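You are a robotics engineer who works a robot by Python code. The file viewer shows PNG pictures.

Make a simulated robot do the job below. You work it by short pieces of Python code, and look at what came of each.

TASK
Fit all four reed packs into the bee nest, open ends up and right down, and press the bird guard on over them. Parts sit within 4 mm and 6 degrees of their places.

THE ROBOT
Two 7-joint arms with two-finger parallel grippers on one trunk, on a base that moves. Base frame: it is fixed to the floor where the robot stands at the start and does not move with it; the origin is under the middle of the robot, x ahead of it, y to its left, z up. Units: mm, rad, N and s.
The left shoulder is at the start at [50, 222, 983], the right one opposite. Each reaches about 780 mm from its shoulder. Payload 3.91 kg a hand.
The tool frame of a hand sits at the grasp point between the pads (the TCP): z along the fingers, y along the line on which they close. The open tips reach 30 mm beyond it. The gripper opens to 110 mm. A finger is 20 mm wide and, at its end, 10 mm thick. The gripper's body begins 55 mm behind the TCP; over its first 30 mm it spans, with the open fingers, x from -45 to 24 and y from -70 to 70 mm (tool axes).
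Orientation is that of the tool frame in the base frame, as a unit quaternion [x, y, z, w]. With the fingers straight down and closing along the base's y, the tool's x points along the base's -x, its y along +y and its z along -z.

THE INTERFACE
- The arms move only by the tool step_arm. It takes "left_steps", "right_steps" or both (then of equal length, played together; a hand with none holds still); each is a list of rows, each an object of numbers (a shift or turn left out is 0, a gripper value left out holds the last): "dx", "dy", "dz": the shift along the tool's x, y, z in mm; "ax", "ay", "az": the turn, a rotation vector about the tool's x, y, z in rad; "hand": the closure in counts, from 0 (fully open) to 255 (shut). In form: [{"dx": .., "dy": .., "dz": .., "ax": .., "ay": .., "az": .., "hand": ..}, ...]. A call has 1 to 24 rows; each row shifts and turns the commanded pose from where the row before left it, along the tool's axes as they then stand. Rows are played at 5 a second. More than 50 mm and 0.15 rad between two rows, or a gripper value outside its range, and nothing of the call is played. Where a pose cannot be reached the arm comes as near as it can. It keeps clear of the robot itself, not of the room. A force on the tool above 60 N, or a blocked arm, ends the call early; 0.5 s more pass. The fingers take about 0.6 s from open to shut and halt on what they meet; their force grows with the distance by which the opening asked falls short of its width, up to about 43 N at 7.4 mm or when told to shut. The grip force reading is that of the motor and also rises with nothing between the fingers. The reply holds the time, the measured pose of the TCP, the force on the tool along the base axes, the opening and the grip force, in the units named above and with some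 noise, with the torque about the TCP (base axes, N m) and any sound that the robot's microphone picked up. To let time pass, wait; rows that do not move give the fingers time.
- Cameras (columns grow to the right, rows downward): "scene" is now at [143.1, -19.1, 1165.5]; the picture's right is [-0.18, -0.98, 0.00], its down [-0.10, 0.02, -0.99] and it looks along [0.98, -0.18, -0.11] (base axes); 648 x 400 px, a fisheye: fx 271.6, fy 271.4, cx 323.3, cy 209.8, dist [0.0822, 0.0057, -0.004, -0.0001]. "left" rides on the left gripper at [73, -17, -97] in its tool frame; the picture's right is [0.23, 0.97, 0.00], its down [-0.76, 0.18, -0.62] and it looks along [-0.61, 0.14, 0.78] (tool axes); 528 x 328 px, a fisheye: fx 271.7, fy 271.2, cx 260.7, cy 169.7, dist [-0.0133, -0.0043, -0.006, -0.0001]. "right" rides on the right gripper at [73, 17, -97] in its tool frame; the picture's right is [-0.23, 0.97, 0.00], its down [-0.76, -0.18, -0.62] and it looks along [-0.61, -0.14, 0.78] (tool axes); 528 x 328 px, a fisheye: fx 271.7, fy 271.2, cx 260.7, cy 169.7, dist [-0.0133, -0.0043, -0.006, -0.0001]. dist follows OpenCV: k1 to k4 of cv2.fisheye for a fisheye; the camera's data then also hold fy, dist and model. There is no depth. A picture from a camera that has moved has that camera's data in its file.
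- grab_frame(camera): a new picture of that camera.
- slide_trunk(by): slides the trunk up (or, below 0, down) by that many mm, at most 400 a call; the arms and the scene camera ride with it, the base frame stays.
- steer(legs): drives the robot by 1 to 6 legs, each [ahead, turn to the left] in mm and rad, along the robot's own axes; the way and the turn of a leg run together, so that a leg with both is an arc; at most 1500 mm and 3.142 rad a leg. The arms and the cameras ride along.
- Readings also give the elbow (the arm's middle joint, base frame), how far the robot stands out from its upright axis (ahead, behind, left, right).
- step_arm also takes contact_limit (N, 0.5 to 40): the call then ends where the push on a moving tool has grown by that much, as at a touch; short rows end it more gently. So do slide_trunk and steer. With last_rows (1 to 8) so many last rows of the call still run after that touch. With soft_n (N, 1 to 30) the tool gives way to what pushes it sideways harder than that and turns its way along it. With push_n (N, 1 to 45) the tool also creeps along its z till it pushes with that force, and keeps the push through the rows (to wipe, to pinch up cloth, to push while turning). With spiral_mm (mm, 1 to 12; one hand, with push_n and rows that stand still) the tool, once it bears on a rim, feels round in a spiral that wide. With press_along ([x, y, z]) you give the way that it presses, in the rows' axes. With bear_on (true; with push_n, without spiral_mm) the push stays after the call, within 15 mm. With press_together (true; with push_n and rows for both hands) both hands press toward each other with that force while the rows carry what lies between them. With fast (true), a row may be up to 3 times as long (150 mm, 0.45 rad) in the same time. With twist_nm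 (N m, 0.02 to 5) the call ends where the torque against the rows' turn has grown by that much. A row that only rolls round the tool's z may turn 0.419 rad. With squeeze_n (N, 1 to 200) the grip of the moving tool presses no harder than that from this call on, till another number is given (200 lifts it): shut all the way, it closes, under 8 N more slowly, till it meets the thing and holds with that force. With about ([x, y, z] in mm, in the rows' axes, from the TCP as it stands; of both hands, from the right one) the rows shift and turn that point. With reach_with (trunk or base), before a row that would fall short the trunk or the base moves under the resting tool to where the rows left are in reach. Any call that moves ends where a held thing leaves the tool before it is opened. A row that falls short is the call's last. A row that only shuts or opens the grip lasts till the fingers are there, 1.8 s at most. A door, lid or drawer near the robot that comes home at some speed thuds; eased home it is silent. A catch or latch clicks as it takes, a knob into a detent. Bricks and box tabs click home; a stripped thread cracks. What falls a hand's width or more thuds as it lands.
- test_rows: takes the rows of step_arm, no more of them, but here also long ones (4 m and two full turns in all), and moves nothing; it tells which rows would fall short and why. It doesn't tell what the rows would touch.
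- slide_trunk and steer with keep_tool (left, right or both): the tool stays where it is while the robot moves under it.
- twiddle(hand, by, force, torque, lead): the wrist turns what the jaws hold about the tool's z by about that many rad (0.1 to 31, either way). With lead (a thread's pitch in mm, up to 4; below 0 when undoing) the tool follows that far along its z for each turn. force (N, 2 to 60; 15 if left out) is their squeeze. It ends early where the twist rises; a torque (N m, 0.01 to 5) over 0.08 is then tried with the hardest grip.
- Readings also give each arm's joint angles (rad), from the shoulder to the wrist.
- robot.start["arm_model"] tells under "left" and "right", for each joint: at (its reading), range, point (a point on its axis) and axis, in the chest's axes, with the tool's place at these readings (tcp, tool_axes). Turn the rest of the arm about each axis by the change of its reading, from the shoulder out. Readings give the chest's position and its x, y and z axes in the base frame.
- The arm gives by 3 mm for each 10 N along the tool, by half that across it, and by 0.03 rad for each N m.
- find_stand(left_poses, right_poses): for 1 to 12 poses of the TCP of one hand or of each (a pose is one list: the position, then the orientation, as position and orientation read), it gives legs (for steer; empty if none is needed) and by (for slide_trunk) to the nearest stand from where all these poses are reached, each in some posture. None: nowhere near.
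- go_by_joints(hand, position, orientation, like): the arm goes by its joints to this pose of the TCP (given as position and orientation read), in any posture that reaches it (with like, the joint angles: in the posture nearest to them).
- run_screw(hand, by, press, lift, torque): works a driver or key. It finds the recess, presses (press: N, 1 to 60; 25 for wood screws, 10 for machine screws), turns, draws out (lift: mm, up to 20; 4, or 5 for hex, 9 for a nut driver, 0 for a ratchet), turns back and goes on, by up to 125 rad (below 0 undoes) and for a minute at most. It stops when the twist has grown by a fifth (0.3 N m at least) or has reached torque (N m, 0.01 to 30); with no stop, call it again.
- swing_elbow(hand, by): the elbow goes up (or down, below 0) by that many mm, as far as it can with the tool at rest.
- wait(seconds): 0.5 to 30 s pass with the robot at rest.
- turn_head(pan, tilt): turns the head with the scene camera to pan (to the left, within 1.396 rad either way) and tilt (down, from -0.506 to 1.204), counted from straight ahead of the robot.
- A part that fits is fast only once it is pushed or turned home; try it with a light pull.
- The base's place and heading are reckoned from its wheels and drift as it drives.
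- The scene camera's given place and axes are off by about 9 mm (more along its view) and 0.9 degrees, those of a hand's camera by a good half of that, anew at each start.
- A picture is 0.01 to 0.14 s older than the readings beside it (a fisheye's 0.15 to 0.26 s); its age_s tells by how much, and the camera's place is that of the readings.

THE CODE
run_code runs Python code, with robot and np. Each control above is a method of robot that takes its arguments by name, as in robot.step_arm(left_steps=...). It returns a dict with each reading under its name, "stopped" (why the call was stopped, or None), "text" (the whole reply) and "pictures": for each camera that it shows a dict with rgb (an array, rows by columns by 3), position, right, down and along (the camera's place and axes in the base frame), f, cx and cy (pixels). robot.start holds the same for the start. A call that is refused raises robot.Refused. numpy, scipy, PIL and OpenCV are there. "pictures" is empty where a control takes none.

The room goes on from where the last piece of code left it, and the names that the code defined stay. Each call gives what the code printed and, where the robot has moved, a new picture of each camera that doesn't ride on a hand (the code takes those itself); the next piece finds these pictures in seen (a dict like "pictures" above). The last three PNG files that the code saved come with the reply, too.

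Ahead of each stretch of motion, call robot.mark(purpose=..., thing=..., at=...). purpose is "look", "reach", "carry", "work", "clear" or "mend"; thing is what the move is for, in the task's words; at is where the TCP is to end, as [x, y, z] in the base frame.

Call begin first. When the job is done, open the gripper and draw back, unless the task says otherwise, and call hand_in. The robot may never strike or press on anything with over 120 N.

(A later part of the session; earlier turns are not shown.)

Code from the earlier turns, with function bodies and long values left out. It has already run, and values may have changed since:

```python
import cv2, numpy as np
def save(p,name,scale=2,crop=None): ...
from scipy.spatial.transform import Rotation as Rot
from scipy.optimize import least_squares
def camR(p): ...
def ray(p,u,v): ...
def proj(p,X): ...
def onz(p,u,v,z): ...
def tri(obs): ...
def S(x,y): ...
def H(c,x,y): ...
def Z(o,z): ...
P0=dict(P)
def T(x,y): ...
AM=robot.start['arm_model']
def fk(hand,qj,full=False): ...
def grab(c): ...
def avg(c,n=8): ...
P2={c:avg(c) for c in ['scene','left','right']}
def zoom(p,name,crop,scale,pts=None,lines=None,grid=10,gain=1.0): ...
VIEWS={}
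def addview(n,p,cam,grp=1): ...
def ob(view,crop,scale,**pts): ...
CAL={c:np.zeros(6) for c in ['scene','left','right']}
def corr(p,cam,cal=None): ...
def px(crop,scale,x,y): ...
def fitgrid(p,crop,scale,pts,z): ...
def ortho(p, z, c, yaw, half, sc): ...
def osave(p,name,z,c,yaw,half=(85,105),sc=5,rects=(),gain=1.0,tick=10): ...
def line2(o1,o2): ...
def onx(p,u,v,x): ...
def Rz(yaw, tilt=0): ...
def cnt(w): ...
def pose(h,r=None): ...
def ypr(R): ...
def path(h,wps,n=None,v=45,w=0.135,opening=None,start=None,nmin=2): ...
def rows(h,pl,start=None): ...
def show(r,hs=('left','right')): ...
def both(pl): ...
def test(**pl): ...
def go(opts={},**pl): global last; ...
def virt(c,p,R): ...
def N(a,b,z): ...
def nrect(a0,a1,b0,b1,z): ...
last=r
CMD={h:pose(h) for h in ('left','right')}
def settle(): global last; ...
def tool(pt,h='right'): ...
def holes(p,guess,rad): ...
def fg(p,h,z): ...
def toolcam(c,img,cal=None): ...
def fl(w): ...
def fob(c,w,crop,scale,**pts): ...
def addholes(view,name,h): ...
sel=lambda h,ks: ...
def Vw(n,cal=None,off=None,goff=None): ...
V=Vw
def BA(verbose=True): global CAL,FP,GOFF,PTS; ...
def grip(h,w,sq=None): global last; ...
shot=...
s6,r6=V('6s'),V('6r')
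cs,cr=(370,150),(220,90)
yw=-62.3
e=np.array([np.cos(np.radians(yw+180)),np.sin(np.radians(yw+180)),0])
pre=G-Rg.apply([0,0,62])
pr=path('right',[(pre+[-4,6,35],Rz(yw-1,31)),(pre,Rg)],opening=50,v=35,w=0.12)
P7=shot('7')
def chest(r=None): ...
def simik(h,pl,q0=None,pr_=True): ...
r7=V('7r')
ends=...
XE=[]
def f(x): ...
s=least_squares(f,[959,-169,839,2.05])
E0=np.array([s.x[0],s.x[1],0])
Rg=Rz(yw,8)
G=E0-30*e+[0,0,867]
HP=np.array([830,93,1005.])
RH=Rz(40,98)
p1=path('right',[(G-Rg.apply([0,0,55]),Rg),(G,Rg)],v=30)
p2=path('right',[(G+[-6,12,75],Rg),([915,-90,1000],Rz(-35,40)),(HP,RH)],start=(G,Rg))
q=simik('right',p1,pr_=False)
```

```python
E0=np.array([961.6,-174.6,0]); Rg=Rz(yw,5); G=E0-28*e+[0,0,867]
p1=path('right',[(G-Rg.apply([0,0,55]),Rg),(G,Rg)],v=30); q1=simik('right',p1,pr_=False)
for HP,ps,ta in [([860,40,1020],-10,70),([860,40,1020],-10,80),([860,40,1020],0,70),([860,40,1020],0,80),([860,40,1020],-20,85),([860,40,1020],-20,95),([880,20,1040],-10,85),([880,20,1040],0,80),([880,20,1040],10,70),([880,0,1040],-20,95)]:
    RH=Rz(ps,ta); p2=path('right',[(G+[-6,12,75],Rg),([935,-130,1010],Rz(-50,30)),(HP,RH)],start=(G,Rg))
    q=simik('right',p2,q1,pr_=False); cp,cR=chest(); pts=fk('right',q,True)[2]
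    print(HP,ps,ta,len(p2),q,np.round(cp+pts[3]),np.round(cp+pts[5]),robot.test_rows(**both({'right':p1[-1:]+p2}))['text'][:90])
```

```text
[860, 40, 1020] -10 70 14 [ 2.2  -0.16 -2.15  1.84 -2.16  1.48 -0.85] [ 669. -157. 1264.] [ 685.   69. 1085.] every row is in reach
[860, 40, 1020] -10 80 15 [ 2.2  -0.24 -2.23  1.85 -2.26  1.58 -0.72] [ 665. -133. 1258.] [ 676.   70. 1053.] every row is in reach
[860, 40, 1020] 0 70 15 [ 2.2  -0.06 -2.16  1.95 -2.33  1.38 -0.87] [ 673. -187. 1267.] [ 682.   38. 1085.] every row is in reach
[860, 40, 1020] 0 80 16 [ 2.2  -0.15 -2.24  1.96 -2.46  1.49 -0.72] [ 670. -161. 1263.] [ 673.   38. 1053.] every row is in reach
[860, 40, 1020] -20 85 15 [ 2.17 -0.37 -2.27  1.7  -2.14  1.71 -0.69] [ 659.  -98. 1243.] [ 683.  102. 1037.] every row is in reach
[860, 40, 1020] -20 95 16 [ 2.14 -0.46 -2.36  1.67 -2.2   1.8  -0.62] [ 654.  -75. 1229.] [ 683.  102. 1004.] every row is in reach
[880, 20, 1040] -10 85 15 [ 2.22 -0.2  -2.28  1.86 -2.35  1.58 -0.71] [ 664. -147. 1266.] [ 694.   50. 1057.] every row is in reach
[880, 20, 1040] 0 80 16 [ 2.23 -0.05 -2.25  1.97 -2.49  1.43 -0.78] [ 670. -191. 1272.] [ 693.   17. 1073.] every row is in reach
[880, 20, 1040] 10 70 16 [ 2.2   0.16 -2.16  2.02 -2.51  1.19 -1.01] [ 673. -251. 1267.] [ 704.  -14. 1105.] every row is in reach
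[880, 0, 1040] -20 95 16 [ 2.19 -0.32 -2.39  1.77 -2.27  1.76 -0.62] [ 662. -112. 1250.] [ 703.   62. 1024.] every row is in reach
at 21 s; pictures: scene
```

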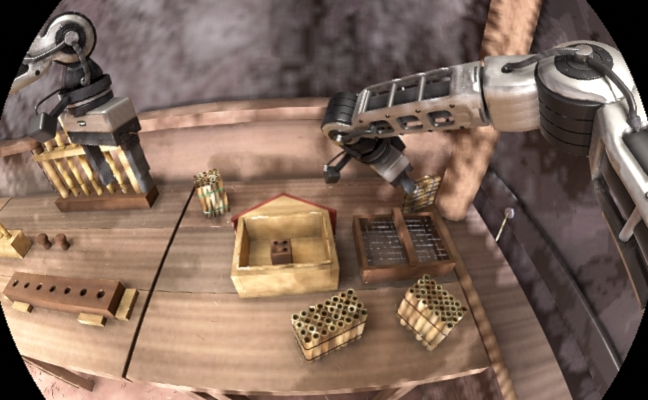

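```python
def tcpcam(view,p=None):
    c=VIEWS[view]['cam']; p=p or V(view); t=toolcam(c,None,CAL)
    R=camR(p)@camR(t).T
    return p['position']-R@t['position'],Rot.from_matrix(R)
pt,Rt=tcpcam('7r'); nn=np.array([e[1],-e[0],0])
print(pt,CMD['right'][0],np.degrees((Rt*CMD['right'][1].inv()).as_rotvec()),'plane offset',(np.r_[s.x[:2],0]-pt)@nn)
E0=np.r_[s.x[:2],0]+3.7*e
G=E0-28*e+[0,0,867]+(CMD['right'][0]-pt)
RH=Rz(0,83); HP=np.array([830,75,1012.])
p1=path('right',[(G-Rg.apply([0,0,52]),Rg),(G,Rg)],v=25,w=0.12)
p2=path('right',[(G+[-5,10,75],Rg),([935,-130,1010],Rz(-50,30)),(HP,RH)],start=(G,Rg),v=32,w=0.11)
test(right=p1[-1:]+p2); print(len(p1),len(p2))
ax=Rz(0,-12); LT=HP+ax.apply([-26,0,-68]); print(LT)
plt_=path('left',[(LT-ax.apply([0,0,55]),ax),(LT,ax)])
print(robot.test_rows(**both({'right':p1[-1:]+p2,'left':[(*CMD['left'],None)]*(len(p2)+1-len(plt_))+plt_}))['text'])
simik('left',plt_)
robot.mark(purpose='mend',thing='thin reed pack',at=G.round(1).tolist())
go(right=p1)
P8=shot('8',('right','scene'),4)
save(P8['right'],'r.png',2); zoom(P8['scene'],'s.png',(300,60,500,260),4.5,gain=1.2,grid=20)
```

```text
[ 943.29 -138.6   917.7 ] [ 943.5  -139.41  919.07] [ 0.19 -0.01  0.17] plane offset -0.4115279240644503
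every row is in reach
9 20
[ 869.57   75.   1073.11]
every row is in reach
[ 809.  286. 1043.] [ 2.23  0.94 -2.01  1.72 -1.18  1.63 -2.64] elb [ 579.  456. 1210.] wr [ 811.  285. 1233.] cam [ 738.  300. 1141.] 
[ 824.  249. 1065.] [ 2.22  0.8  -1.98  1.61 -1.11  1.66 -2.59] elb [ 604.  426. 1229.] wr [ 830.  248. 1255.] cam [ 755.  262. 1165.] 
[ 839.  212. 1085.] [ 2.21  0.65 -1.95  1.49 -1.05  1.69 -2.55] elb [ 627.  393. 1243.] wr [ 849.  211. 1275.] cam [ 772.  223. 1186.] 
[ 851.  179. 1100.] [ 2.2   0.53 -1.93  1.36 -1.    1.72 -2.52] elb [ 644.  360. 1252.] wr [ 865.  178. 1289.] cam [ 786.  188. 1202.] 
[ 861.  150. 1111.] [ 2.18  0.41 -1.92  1.23 -0.96  1.76 -2.5 ] elb [ 657.  329. 1256.] wr [ 879.  149. 1300.] cam [ 798.  158. 1214.] 
[ 868.  125. 1118.] [ 2.17  0.32 -1.91  1.11 -0.93  1.8  -2.49] elb [ 667.  301. 1257.] wr [ 890.  124. 1307.] cam [ 807.  132. 1223.] 
[ 874.  105. 1123.] [ 2.15  0.23 -1.91  1.   -0.91  1.83 -2.48] elb [ 675.  276. 1256.] wr [ 900.  104. 1311.] cam [ 815.  110. 1229.] 
[ 878.   90. 1126.] [ 2.13  0.16 -1.9   0.9  -0.89  1.87 -2.48] elb [ 680.  256. 1253.] wr [ 908.   89. 1313.] cam [ 821.   93. 1233.] 
[ 880.   80. 1127.] [ 2.12  0.11 -1.9   0.82 -0.88  1.9  -2.47] elb [ 683.  241. 1250.] wr [ 914.   79. 1314.] cam [ 826.   82. 1235.] 
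[ 881.   75. 1127.] [ 2.1   0.08 -1.91  0.77 -0.87  1.93 -2.47] elb [ 685.  231. 1247.] wr [ 919.   75. 1313.] cam [ 829.   76. 1237.] 
[ 879.   75. 1118.] [ 2.1   0.09 -1.91  0.81 -0.87  1.9  -2.44] elb [ 686.  236. 1244.] wr [ 919.   75. 1304.] cam [ 828.   75. 1228.] 
[ 873.   75. 1089.] [ 2.08  0.15 -1.92  0.95 -0.87  1.82 -2.39] elb [ 688.  253. 1238.] wr [ 913.   75. 1275.] cam [ 822.   75. 1199.] 
[ 870.   75. 1073.] [ 2.06  0.18 -1.93  1.02 -0.88  1.77 -2.36] elb [ 689.  261. 1235.] wr [ 909.   75. 1259.] cam [ 818.   75. 1183.] 
right [ 977.2 -199.6  867.5] (-62.16, array([ 2.07, -4.32])) err [ 2.26  0.58 -0.88] [0.09 0.26 0.13] F [-0.3, -0.6, 0.0] T [0.02, -0.01, 0.03] open 49.7 0.1 elbow [711.4, -303.3, 1118.0] q [ 1.66  0.36 -1.97  0.9  -1.36  1.34 -1.53]
t 23.3 stopped None chest [377.2, 2.1, 1100.6] out [657.0, 293.0, 536.0, 380.0] {}
at 23 s; pictures: scene, r.png, s.png
```

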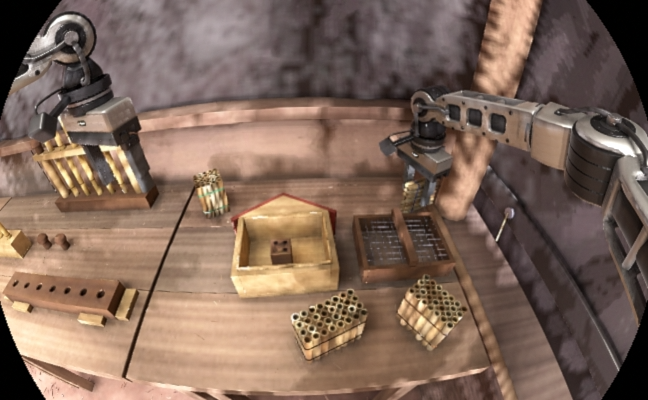

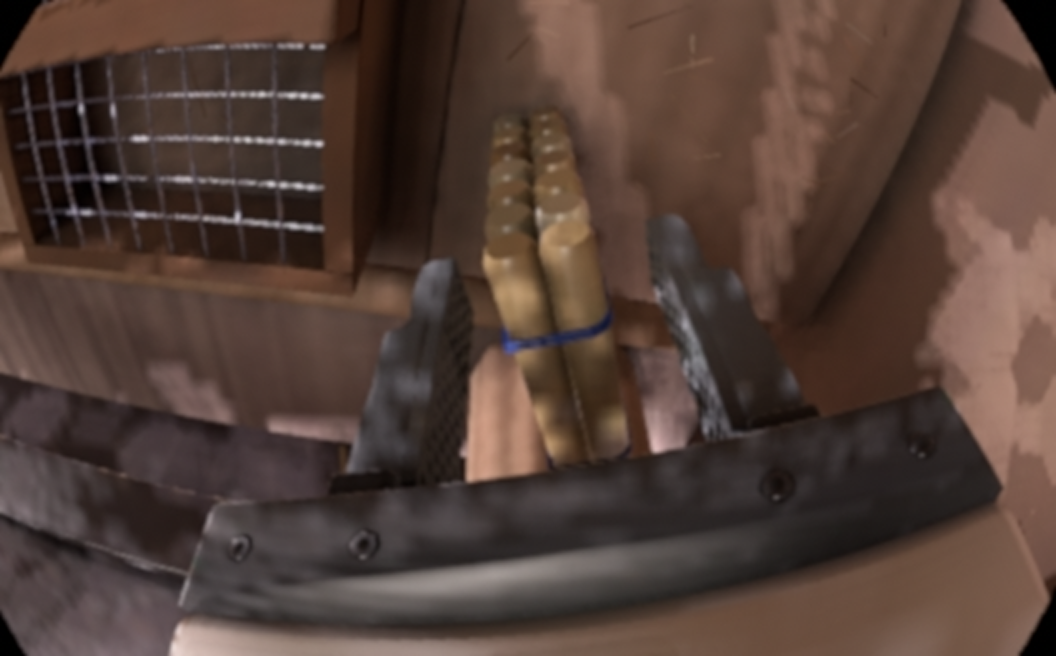

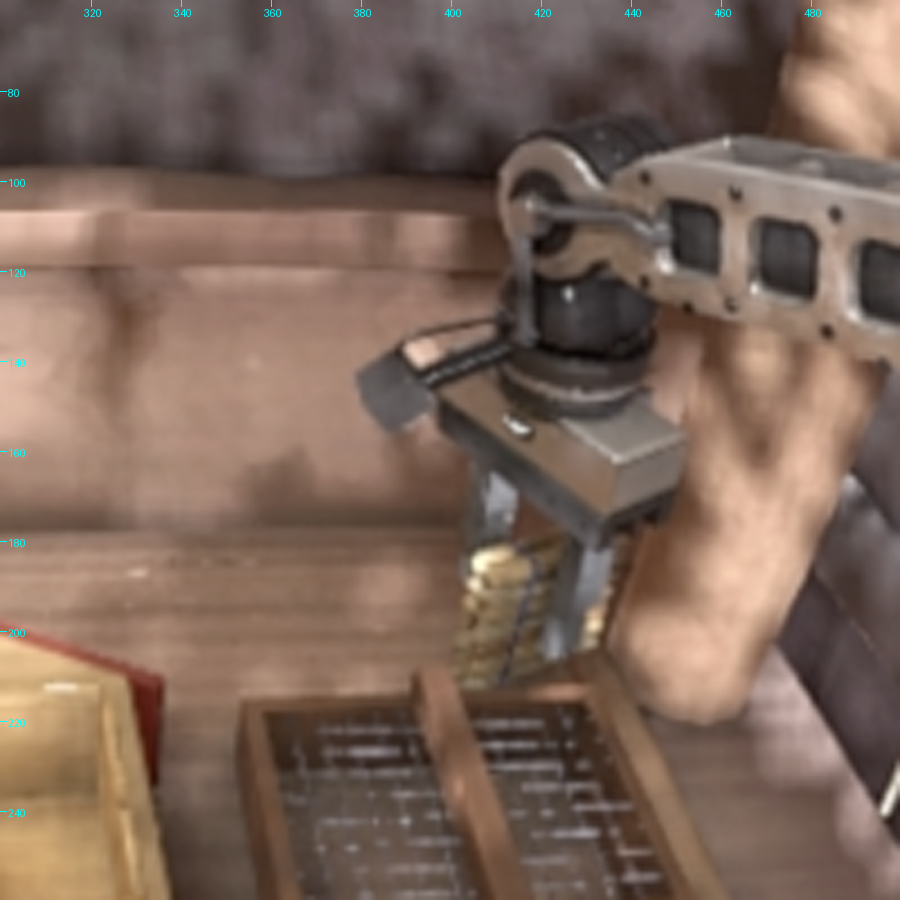

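```python
grip('right',0,40); A=avg('right',4); save(A,'r0.png',2)
robot.mark(purpose='mend',thing='thin reed pack',at=(G+[-5,10,75]).round(1).tolist())
go(right=path('right',[(G+[0,0,35],Rg),(G+[-5,10,75],Rg)],v=18)); show(settle(),('right',)); print(last['right_mean force'])
B=avg('right',4); save(B,'r.png',2)
```

```text
right [ 977.1 -200.2  868. ] (-62.31, array([ 2.01, -4.42])) err [ 2.16 -0.02 -0.38] [-0.    0.31 -0.03] F [0.1, 0.8, 0.0] T [0.01, 0.0, 0.04] open 22.1 42.8 elbow [711.4, -303.3, 1118.0] q [ 1.66  0.36 -1.97  0.91 -1.36  1.34 -1.53]
t 24.3 stopped None chest [377.1, 2.1, 1100.6] out [657.0, 293.0, 536.0, 380.0] {}
right [ 969.6 -189.2  942.8] (-62.31, array([ 2.01, -4.42])) err [-0.34  0.98 -0.58] [-0.    0.31 -0.03] F [0.5, 0.6, -0.6] T [-0.02, 0.03, 0.01] open 22.1 42.6 elbow [707.5, -307.3, 1158.3] q [ 1.79  0.37 -1.93  0.97 -1.33  1.48 -1.5 ]
t 25.9 stopped None chest [377.1, 2.1, 1100.6] out [650.0, 293.0, 536.0, 384.0] {}
right [ 969.7 -189.2  942.3] (-62.31, array([ 2.01, -4.42])) err [-0.24  0.98 -1.08] [-0.    0.31 -0.03] F [-0.1, 0.0, 0.2] T [-0.01, -0.04, 0.02] open 22.1 42.8 elbow [707.5, -307.3, 1158.3] q [ 1.79  0.37 -1.93  0.97 -1.33  1.48 -1.5 ]
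t 26.4 stopped None chest [377.2, 2.1, 1100.6] out [650.0, 293.0, 536.0, 384.0] {}
[0.24, -0.32, -0.29]
at 26 s; pictures: scene, r0.png, r.png
```

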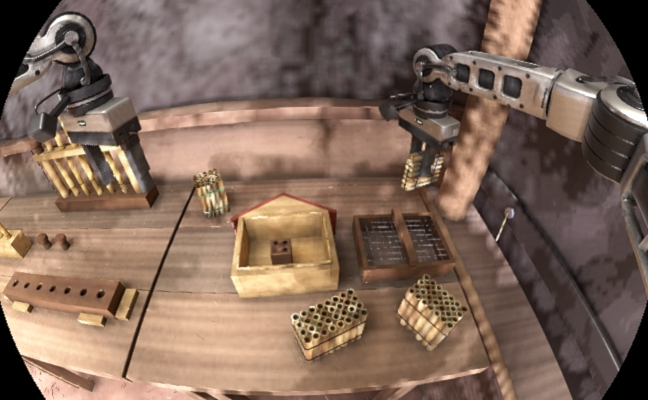

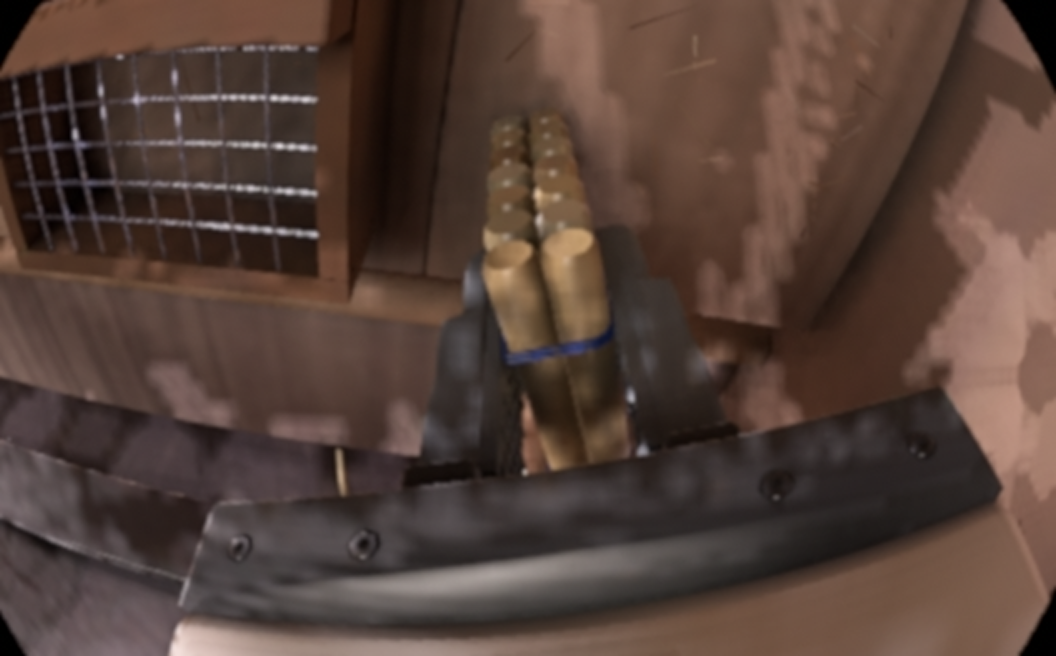

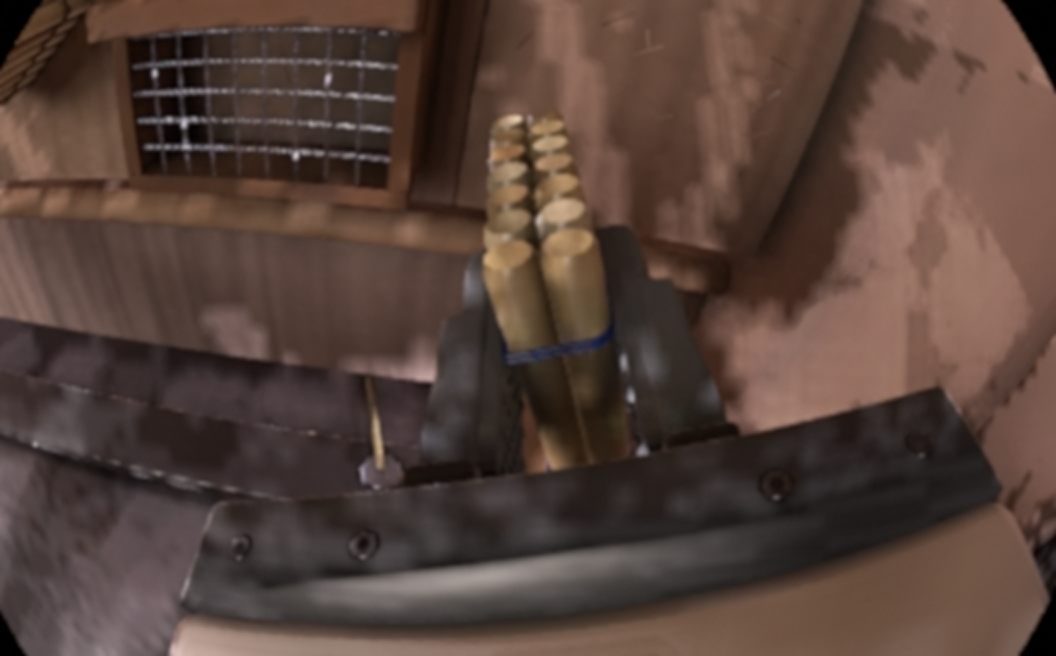

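```python
HP=np.array([828,75,1003.]); LT=HP+ax.apply([-26,0,-68]); Lpre=LT-ax.apply([0,0,60])
p2=path('right',[([930,-120,1000],Rz(-48,33)),(HP,RH)],v=34,w=0.125)
plt_=path('left',[([850,190,1125],Rz(-5,-7)),(Lpre,ax)],n=len(p2)+2,opening=54)
print(len(p2)); t=robot.test_rows(**both({'right':p2,'left':plt_}))['text']; print(t)
Rrel=Rg.inv()*Rz(yw,0)
for i in range(len(plt_)):
    a,b,_=p2[min(i,len(p2)-1)]; cs_=[a+(b*Rrel).apply([x,0,z]) for x in (28,-58) for z in (-14,69)]
    l=plt_[i]; tip=l[0]+l[1].apply([0,0,30]); print(i,'pack z',round(min(c[2] for c in cs_)),round(max(c[2] for c in cs_)),'y',round(a[1]),'cam',np.round(a+b.apply([73,10,-97])),'ltip',np.round(tip))
if 'every row' in t:
    robot.mark(purpose='mend',thing='thin reed pack',at=HP.tolist())
    go(right=p2,left=plt_); show(settle())
    P9=shot('9')
    save(P9['right'],'r.png',2); save(P9['left'],'l.png',2); save(P9['scene'],'s.png',2)
```

```text
15
every row is in reach
0 pack z 881 968 y -183 cam [ 932. -104. 1037.] ltip [ 803.  300. 1008.]
1 pack z 895 990 y -169 cam [ 915.  -85. 1044.] ltip [ 808.  290. 1022.]
2 pack z 910 1012 y -154 cam [ 897.  -65. 1049.] ltip [ 813.  279. 1038.]
3 pack z 921 1030 y -137 cam [ 878.  -46. 1049.] ltip [ 819.  267. 1052.]
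4 pack z 926 1040 y -119 cam [ 860.  -28. 1041.] ltip [ 824.  254. 1065.]
5 pack z 928 1044 y -101 cam [ 840.  -15. 1032.] ltip [ 829.  241. 1076.]
6 pack z 930 1048 y -82 cam [ 820.   -2. 1022.] ltip [ 834.  227. 1085.]
7 pack z 933 1052 y -63 cam [ 802.   10. 1011.] ltip [ 839.  213. 1091.]
8 pack z 936 1055 y -43 cam [ 786.   22. 1000.] ltip [ 844.  199. 1095.]
9 pack z 940 1058 y -22 cam [770.  34. 989.] ltip [ 848.  184. 1095.]
10 pack z 944 1060 y -1 cam [757.  45. 978.] ltip [ 853.  169. 1095.]
11 pack z 949 1061 y 21 cam [745.  57. 967.] ltip [ 857.  153. 1095.]
12 pack z 954 1062 y 43 cam [734.  68. 956.] ltip [ 861.  136. 1095.]
13 pack z 959 1063 y 64 cam [726.  79. 947.] ltip [ 865.  118. 1095.]
14 pack z 961 1063 y 75 cam [723.  85. 942.] ltip [ 869.  100. 1094.]
15 pack z 961 1063 y 75 cam [723.  85. 942.] ltip [ 872.   84. 1094.]
16 pack z 961 1063 y 75 cam [723.  85. 942.] ltip [ 874.   75. 1093.]
right [ 825.2   74.9 1005. ] (-1.37, array([56.84, -0.15])) err [-2.8 -0.1  2. ] [ 0.15  0.22 -0.17] F [1.1, -0.8, -0.1] T [-0.02, 0.01, 0.01] open 22.1 42.6 elbow [673.1, -118.3, 1241.9] q [ 2.14 -0.28 -2.19  1.92 -2.43  1.64 -0.69]
left [ 879.7   74.4 1123.4] (-0.0, array([-12.19,   0.  ])) err [-0.34 -0.6   0.6 ] [ 0.    0.29 -0.  ] F [-0.3, 0.4, 0.4] T [0.01, -0.02, 0.03] open 53.9 0.1 elbow [688.0, 229.9, 1238.1] q [ 2.09  0.08 -1.88  0.76 -0.89  1.94 -2.45]
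t 30.2 stopped None chest [378.0, 2.4, 1097.9] out [598.0, 293.0, 298.0, 293.0] {}
left [ 879.7   74.7 1123.4] (-0.12, array([-12.19,   0.01])) err [-0.34 -0.3   0.6 ] [-0.01  0.29 -0.11] F [-0.3, 0.6, -0.6] T [0.02, 0.01, -0.02] open 53.9 0.1 elbow [686.5, 230.7, 1242.4] q [ 2.09  0.08 -1.87  0.76 -0.89  1.94 -2.45]
right [ 825.3   74.8 1005.1] (-1.37, array([56.84, -0.15])) err [-2.7 -0.2  2.1] [ 0.15  0.22 -0.17] F [0.3, 0.1, 0.1] T [0.03, 0.03, -0.02] open 22.1 42.7 elbow [673.1, -118.3, 1241.9] q [ 2.14 -0.28 -2.19  1.92 -2.43  1.64 -0.69]
t 30.7 stopped None chest [378.0, 2.4, 1097.9] out [598.0, 293.0, 298.0, 293.0] {}
at 31 s; pictures: scene, r.png, l.png, s.png
```

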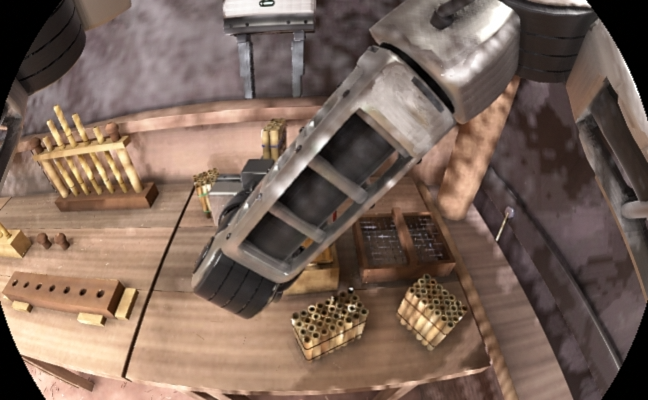

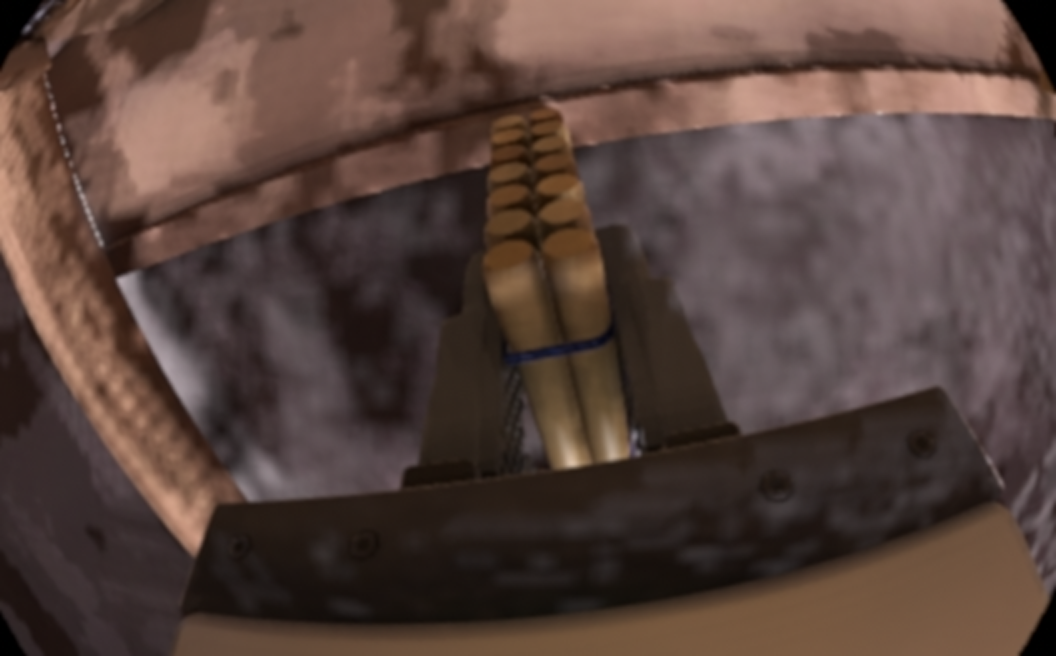

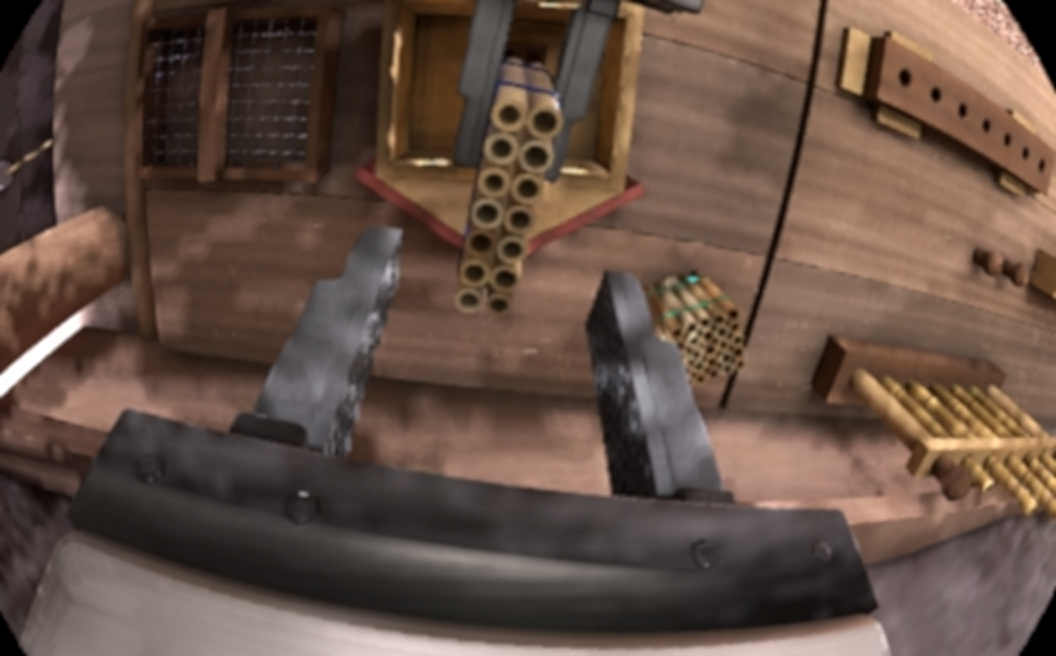

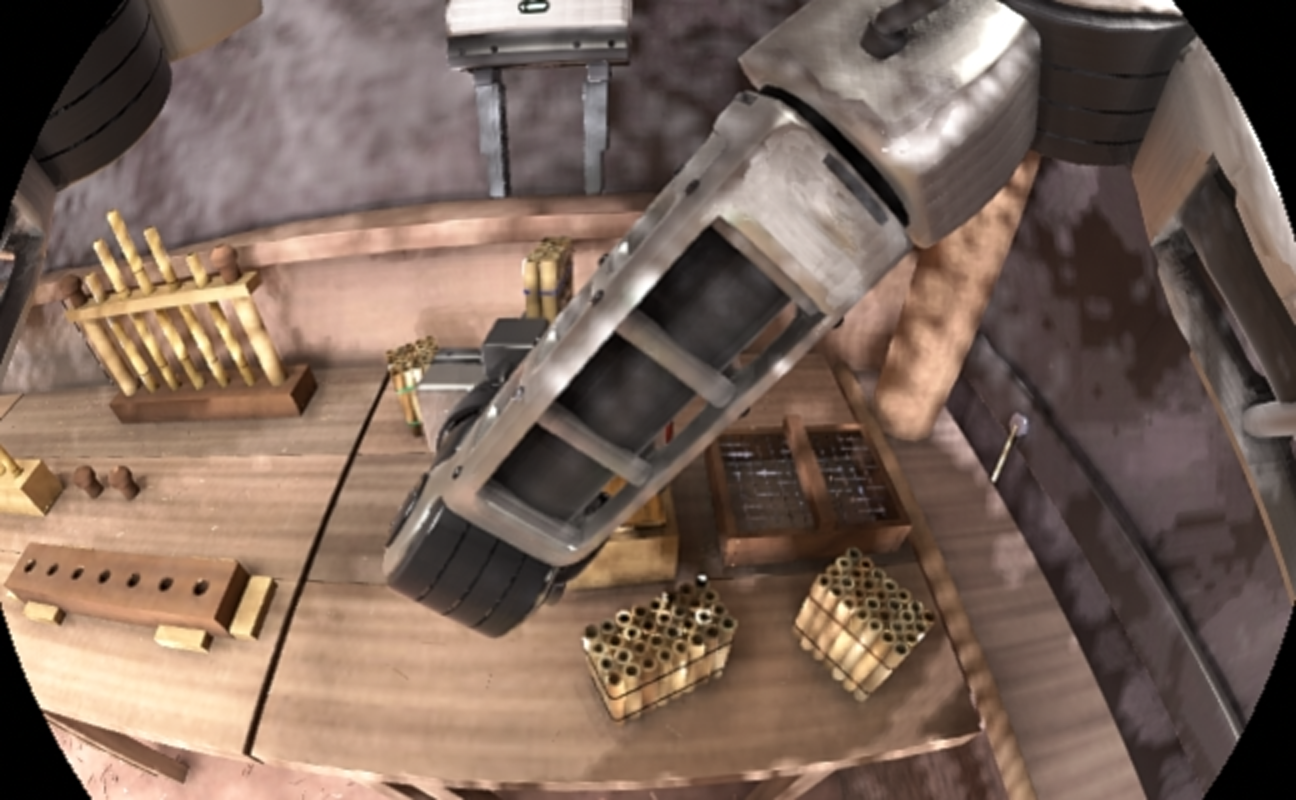

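```python
def gridpts(ks,n):
    pit=[(12*m-1.5)/m for m in n]
    return np.array([[-(k[0]-(n[0]-1)/2)*pit[0],(k[1]-(n[1]-1)/2)*pit[1],0] for k in ks])
def fittool(c,img,h,n,tiltsig=0.3,x0=(0,0,70)):
    """grid of holes in the tool frame; index 0 runs along -x (away from the camera), index 1 along +y"""
    tc=toolcam(c,img,CAL); G_=gridpts(list(h),n); uv=np.array(list(h.values()))
    def f(x): return np.r_[((proj(tc,Rot.from_rotvec(x[3:]).apply(G_)+x[:3])-uv)/0.7).ravel(),np.degrees(x[3:5])/tiltsig]
    s=least_squares(f,np.r_[x0,0,0,0.]); print('in tool',s.x[:3],np.degrees(s.x[3:]),'rms px',np.sqrt(np.mean(s.fun[:-2]**2))*.7)
    return s.x
g={(0,0):(510,114),(1,0):(501,148),(2,0):(494,181),(3,0):(487,213),(4,0):(481,242),(5,0):(476,271),(6,0):(469,299),(0,1):(544,121),(1,1):(535,156),(2,1):(527,188),(3,1):(519,218),(4,1):(512,248),(5,1):(505,277),(6,1):(498,303)}
h9=holes(P9['left'],{k:px((0,0),2,*v) for k,v in g.items()},6)
x9=fittool('left',P9['left']['rgb'],h9,(7,2),0.5); fittool('left',P9['left']['rgb'],h9,(7,2),5)
tc=toolcam('left',P9['left']['rgb'],CAL)
def box(x,n,hh=86):
    a,b=(12*n[0]-1.5)/2,(12*n[1]-1.5)/2; R=Rot.from_rotvec(x[3:]); T_=lambda z:R.apply([[a,b,z],[a,-b,z],[-a,-b,z],[-a,b,z],[a,b,z]])+x[:3]
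    return [T_(0),T_(hh),T_(hh*.2)[:2],T_(hh*.8)[:2]]
zoom(tc,'l.png',(180,0,340,190),5.5,lines=box(x9,(7,2))+fl(53.9+1.3),gain=1.3,grid=20)
```

```text
in tool [ 0.25  0.29 70.29] [-0.   -0.11 -0.02] rms px 0.2154285417676992
in tool [-0.47  0.41 72.04] [-0.15 -1.64  0.07] rms px 0.1810323779943138
at 31 s; pictures: l.png
```

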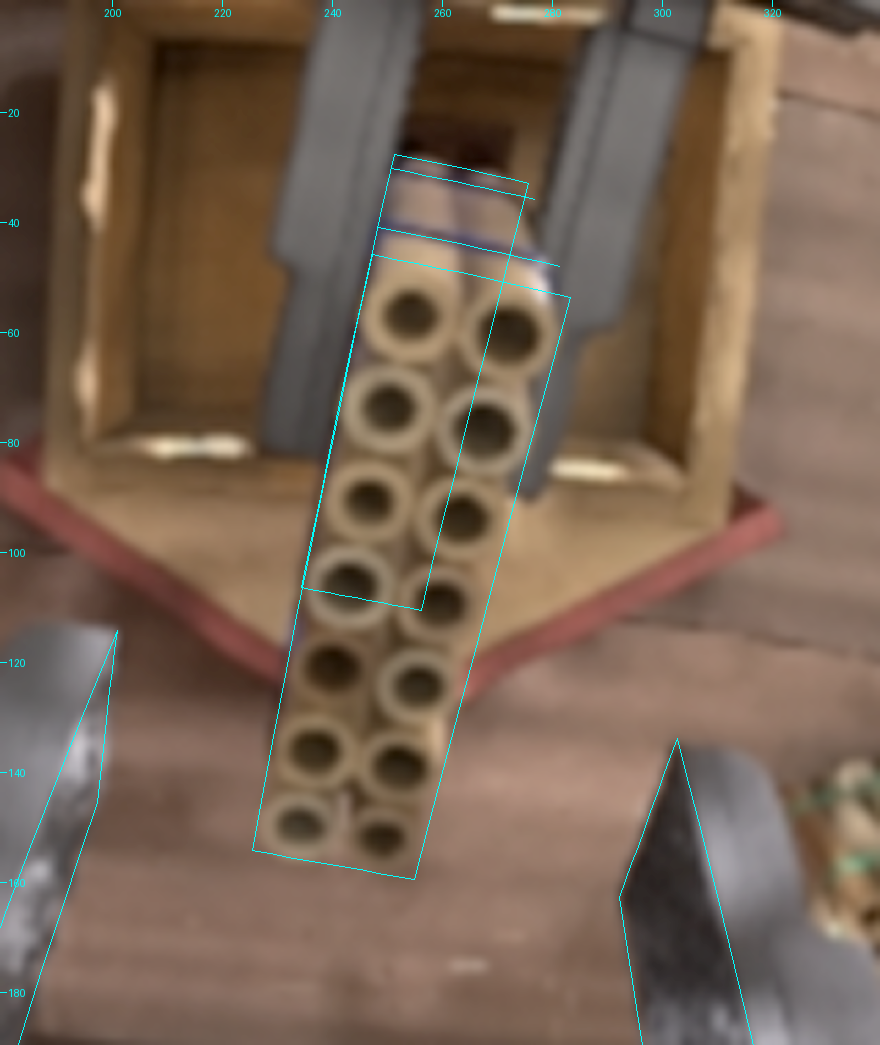

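```python
pc,Rc=CMD['left']; tgt=pc+Rc.apply([0.2,0.3,68.3])
robot.mark(purpose='mend',thing='thin reed pack',at=tgt.round(1).tolist())
go(left=path('left',[(tgt,Rc)],v=22))
A=avg('left',3)
def predholes(c,x,n,img,rad,skip=()):
    tc=toolcam(c,img,CAL); ks=[(i,j) for i in range(n[0]) for j in range(n[1]) if (i,j) not in skip]
    X=Rot.from_rotvec(x[3:]).apply(gridpts(ks,n))+x[:3]; uv=proj(tc,X)
    rr={k:rad*271/np.linalg.norm(X[i]-tc['position']) for i,k in enumerate(ks)}
    return holes(tc,dict(zip(ks,uv)),lambda k:rr[k])
x=np.r_[0,0,2,0,0,0.]; hh=predholes('left',x,(7,2),A['rgb'],4.2); x=fittool('left',A['rgb'],hh,(7,2),0.5,(0,0,2))
save(A,'l0.png',2)
if abs(x[1])<1.2:
    grip('left',0,40); show(settle())
    A=avg('left',4); hh=predholes('left',x,(7,2),A['rgb'],4.2); xb=fittool('left',A['rgb'],hh,(7,2),0.5,(0,0,2)); save(A,'l.png',2)
```

```text
left [ 865.3   74.2 1056.8] (-0.12, array([-12.19,   0.01])) err [-0.35 -1.1   0.77] [-0.01  0.29 -0.11] F [-0.2, -0.5, 0.3] T [0.0, -0.02, 0.03] open 53.9 0.1 elbow [693.4, 267.6, 1226.4] q [ 2.05  0.2  -1.92  1.07 -0.89  1.74 -2.34]
t 32.0 stopped None chest [378.1, 2.4, 1097.9] out [583.0, 293.0, 335.0, 293.0] {}
in tool [-1.44  0.52  5.6 ] [ 0.03 -0.4  -0.03] rms px 0.43609588685885603
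left [ 864.9   74.2 1056.9] (-0.1, array([-12.08,   0.13])) err [-0.75 -1.1   0.87] [ 0.1   0.17 -0.13] F [1.1, 1.0, -0.5] T [0.0, -0.02, 0.02] open 22.5 43.0 elbow [687.9, 267.0, 1228.9] q [ 2.05  0.2  -1.92  1.08 -0.9   1.74 -2.33]
t 32.8 stopped None chest [378.0, 2.4, 1097.9] out [583.0, 293.0, 335.0, 293.0] {}
left [ 865.    74.5 1056.8] (-0.1, array([-12.19,   0.13])) err [-0.65 -0.8   0.77] [ 0.1   0.29 -0.13] F [1.0, 1.5, 0.2] T [0.01, -0.03, -0.02] open 22.5 43.2 elbow [687.9, 267.0, 1228.9] q [ 2.05  0.2  -1.92  1.08 -0.9   1.74 -2.33]
right [ 825.1   74.7 1005. ] (-1.95, array([56.83, -0.07])) err [-2.9 -0.3  2. ] [ 0.24  0.29 -0.1 ] F [0.2, -1.4, -0.2] T [0.09, 0.0, -0.1] open 22.1 43.1 elbow [673.1, -118.3, 1241.9] q [ 2.14 -0.28 -2.19  1.92 -2.43  1.65 -0.69]
t 33.3 stopped None chest [378.0, 2.4, 1097.9] out [583.0, 293.0, 335.0, 293.0] {}
in tool [-0.07  0.28  1.97] [ 0.02 -0.4   0.06] rms px 0.5229895642298618
at 33 s; pictures: scene, l0.png, l.png
```

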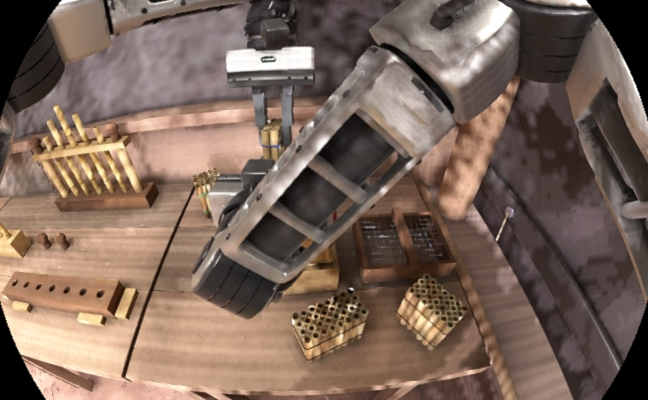

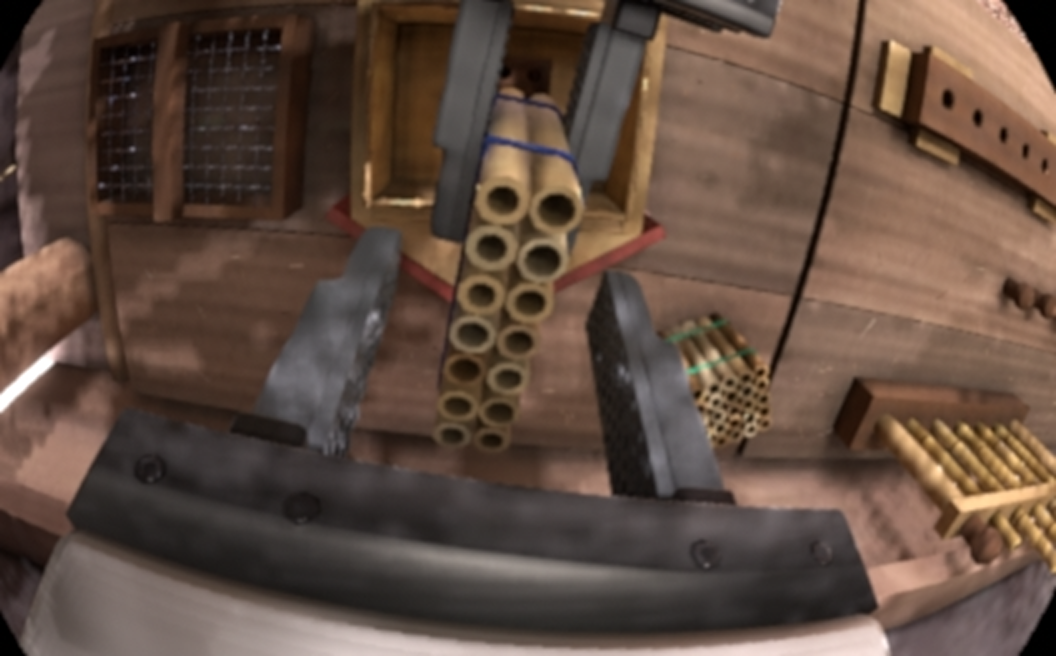

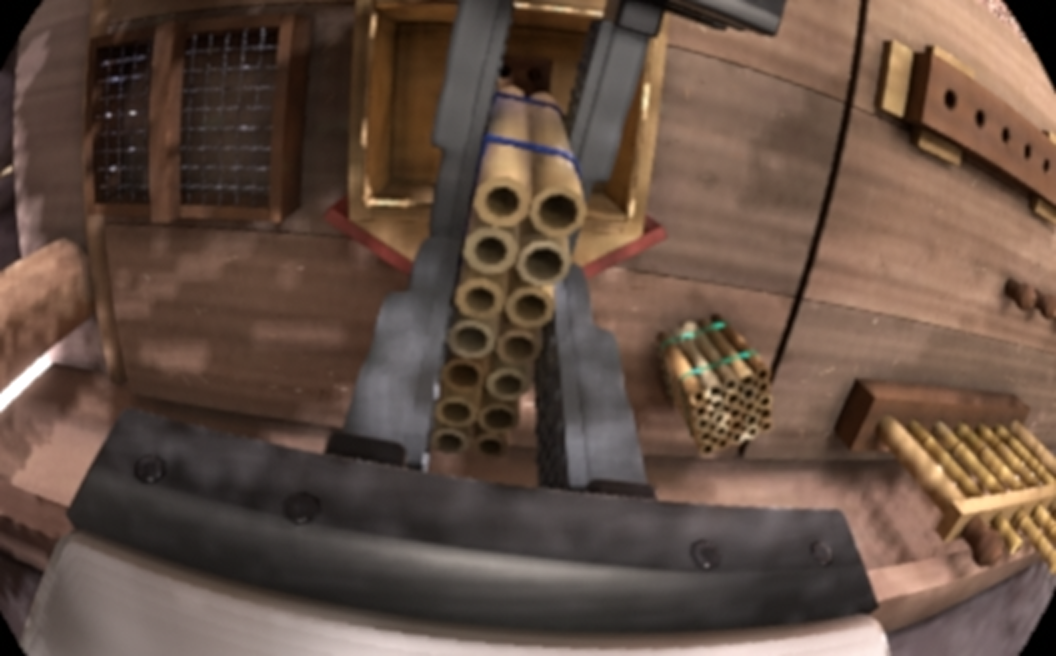

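```python
XB=xb.copy()
pc,Rc=CMD['right']; BR=np.array([690.8,-162.9]); Rb=Rz(38.6)
w1=pc-Rc.apply([0,0,56])
pr=path('right',[(w1,Rc),([738,-25,1020],Rz(8,45)),([700,-130,1000],Rz(30,10)),([*BR,962],Rb)],v=36,w=0.13,opening=76)
pr=[(a,b,cnt(50) if i<4 else g) for i,(a,b,g) in enumerate(pr)]
tgt=N(-42.3,27,972); Rp=Rz(7.55+90)
pl=path('left',[([835,85,1040],Rz(55,-5)),(N(-40,27,1000),Rz(92)),(tgt,Rp)],v=30,w=0.135)
pl=[(*CMD['left'],None)]*7+pl
print(len(pr),len(pl)); simik('right',pr); simik('left',pl[7:])
test(right=pr,left=pl)
```

```text
16 21
[ 809.   75. 1005.] [ 2.15 -0.3  -2.16  1.97 -2.41  1.7  -0.67] elb [ 669. -113. 1242.] wr [ 620.   75. 1028.] cam [704.  75. 945.] 
[ 777.   75. 1009.] [ 2.17 -0.33 -2.1   2.04 -2.35  1.79 -0.64] elb [ 663. -106. 1245.] wr [ 589.   75. 1032.] cam [672.  75. 948.] 
[ 765.   72. 1012.] [ 2.18 -0.27 -2.03  2.09 -2.3   1.75 -0.68] elb [ 665. -120. 1253.] wr [ 579.   68. 1052.] cam [654.  69. 961.] 
[ 757.   58. 1014.] [ 2.2  -0.17 -1.97  2.17 -2.24  1.67 -0.75] elb [ 669. -150. 1263.] wr [ 577.   51. 1077.] cam [641.  53. 977.] 
[ 751.   37. 1017.] [ 2.22 -0.03 -1.93  2.25 -2.18  1.59 -0.82] elb [ 671. -189. 1271.] wr [ 581.   26. 1100.] cam [632.  29. 994.] 
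[ 747.   13. 1019.] [ 2.23  0.11 -1.9   2.32 -2.1   1.49 -0.93] elb [ 670. -232. 1275.] wr [ 588.   -1. 1122.] cam [ 626.    2. 1010.] 
[ 742.  -10. 1020.] [ 2.24  0.26 -1.87  2.37 -2.01  1.4  -1.06] elb [ 664. -275. 1274.] wr [ 598.  -27. 1142.] cam [ 622.  -25. 1026.] 
[ 736.  -30. 1020.] [ 2.25  0.38 -1.85  2.39 -1.89  1.32 -1.21] elb [ 655. -311. 1271.] wr [ 607.  -50. 1158.] cam [ 618.  -49. 1040.] 
[ 729.  -48. 1019.] [ 2.25  0.5  -1.85  2.4  -1.78  1.27 -1.4 ] elb [ 645. -342. 1265.] wr [ 617.  -71. 1170.] cam [ 615.  -74. 1052.] 
[ 723.  -67. 1017.] [ 2.25  0.59 -1.84  2.4  -1.66  1.23 -1.59] elb [ 634. -369. 1256.] wr [ 627.  -90. 1179.] cam [ 614.  -98. 1062.] 
[ 716.  -85. 1013.] [ 2.25  0.68 -1.84  2.39 -1.53  1.23 -1.79] elb [ 625. -390. 1246.] wr [ 638. -108. 1185.] cam [ 615. -121. 1070.] 
[ 709. -103. 1009.] [ 2.23  0.75 -1.85  2.37 -1.42  1.25 -1.98] elb [ 617. -408. 1235.] wr [ 651. -125. 1188.] cam [ 617. -143. 1077.] 
[ 703. -121. 1003.] [ 2.21  0.81 -1.86  2.35 -1.32  1.3  -2.15] elb [ 610. -421. 1224.] wr [ 664. -140. 1188.] cam [ 621. -164. 1081.] 
[ 697. -139.  994.] [ 2.18  0.85 -1.88  2.32 -1.26  1.35 -2.3 ] elb [ 607. -430. 1214.] wr [ 677. -151. 1182.] cam [ 626. -184. 1081.] 
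[ 693. -155.  974.] [ 2.14  0.88 -1.92  2.32 -1.27  1.38 -2.41] elb [ 608. -434. 1203.] wr [ 686. -159. 1163.] cam [ 631. -201. 1067.] 
[ 691. -163.  962.] [ 2.12  0.88 -1.94  2.31 -1.28  1.39 -2.47] elb [ 609. -436. 1197.] wr [ 691. -163. 1152.] cam [ 634. -208. 1059.] 
[ 865.   76. 1056.] [ 2.06  0.21 -1.93  1.1  -0.89  1.72 -2.27] elb [ 690.  272. 1229.] wr [ 904.   78. 1242.] cam [ 814.   72. 1166.] 
[ 864.   77. 1055.] [ 2.07  0.23 -1.95  1.14 -0.88  1.68 -2.14] elb [ 687.  278. 1233.] wr [ 899.   82. 1242.] cam [ 811.   66. 1164.] 
[ 861.   79. 1054.] [ 2.09  0.26 -1.96  1.19 -0.87  1.63 -2.  ] elb [ 683.  286. 1237.] wr [ 892.   87. 1241.] cam [ 809.   60. 1162.] 
[ 857.   80. 1052.] [ 2.12  0.29 -1.98  1.25 -0.86  1.58 -1.85] elb [ 678.  293. 1242.] wr [ 884.   90. 1240.] cam [ 806.   53. 1159.] 
[ 852.   82. 1049.] [ 2.14  0.31 -2.01  1.32 -0.86  1.53 -1.7 ] elb [ 673.  301. 1247.] wr [ 874.   94. 1237.] cam [ 803.   47. 1155.] 
[ 846.   83. 1046.] [ 2.17  0.33 -2.03  1.39 -0.85  1.48 -1.54] elb [ 668.  307. 1253.] wr [ 864.   96. 1235.] cam [ 801.   41. 1151.] 
[ 840.   84. 1043.] [ 2.2   0.35 -2.06  1.45 -0.85  1.42 -1.39] elb [ 661.  313. 1259.] wr [ 852.   98. 1232.] cam [ 799.   36. 1146.] 
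[ 833.   85. 1039.] [ 2.24  0.36 -2.09  1.52 -0.85  1.37 -1.23] elb [ 655.  316. 1266.] wr [ 841.   98. 1228.] cam [ 798.   31. 1141.] 
[ 820.   87. 1034.] [ 2.28  0.37 -2.13  1.59 -0.85  1.33 -1.07] elb [ 648.  319. 1273.] wr [ 826.   97. 1224.] cam [ 793.   26. 1135.] 
[ 804.   88. 1027.] [ 2.32  0.38 -2.16  1.68 -0.85  1.28 -0.89] elb [ 640.  322. 1282.] wr [ 808.   96. 1217.] cam [ 785.   22. 1127.] 
[ 788.   89. 1018.] [ 2.36  0.38 -2.2   1.77 -0.85  1.22 -0.72] elb [ 633.  322. 1290.] wr [ 790.   94. 1208.] cam [ 778.   20. 1117.] 
[ 777.   90. 1006.] [ 2.39  0.36 -2.24  1.83 -0.85  1.17 -0.55] elb [ 629.  318. 1296.] wr [ 777.   91. 1196.] cam [ 775.   18. 1104.] 
[773.  90. 988.] [ 2.38  0.34 -2.28  1.87 -0.87  1.1  -0.43] elb [ 631.  312. 1296.] wr [ 773.   90. 1178.] cam [ 779.   17. 1085.] 
[772.  90. 972.] [ 2.37  0.32 -2.31  1.88 -0.88  1.05 -0.37] elb [ 636.  308. 1293.] wr [ 772.   90. 1162.] cam [ 782.   17. 1069.] 
every row is in reach
at 33 s; pictures: scene
```

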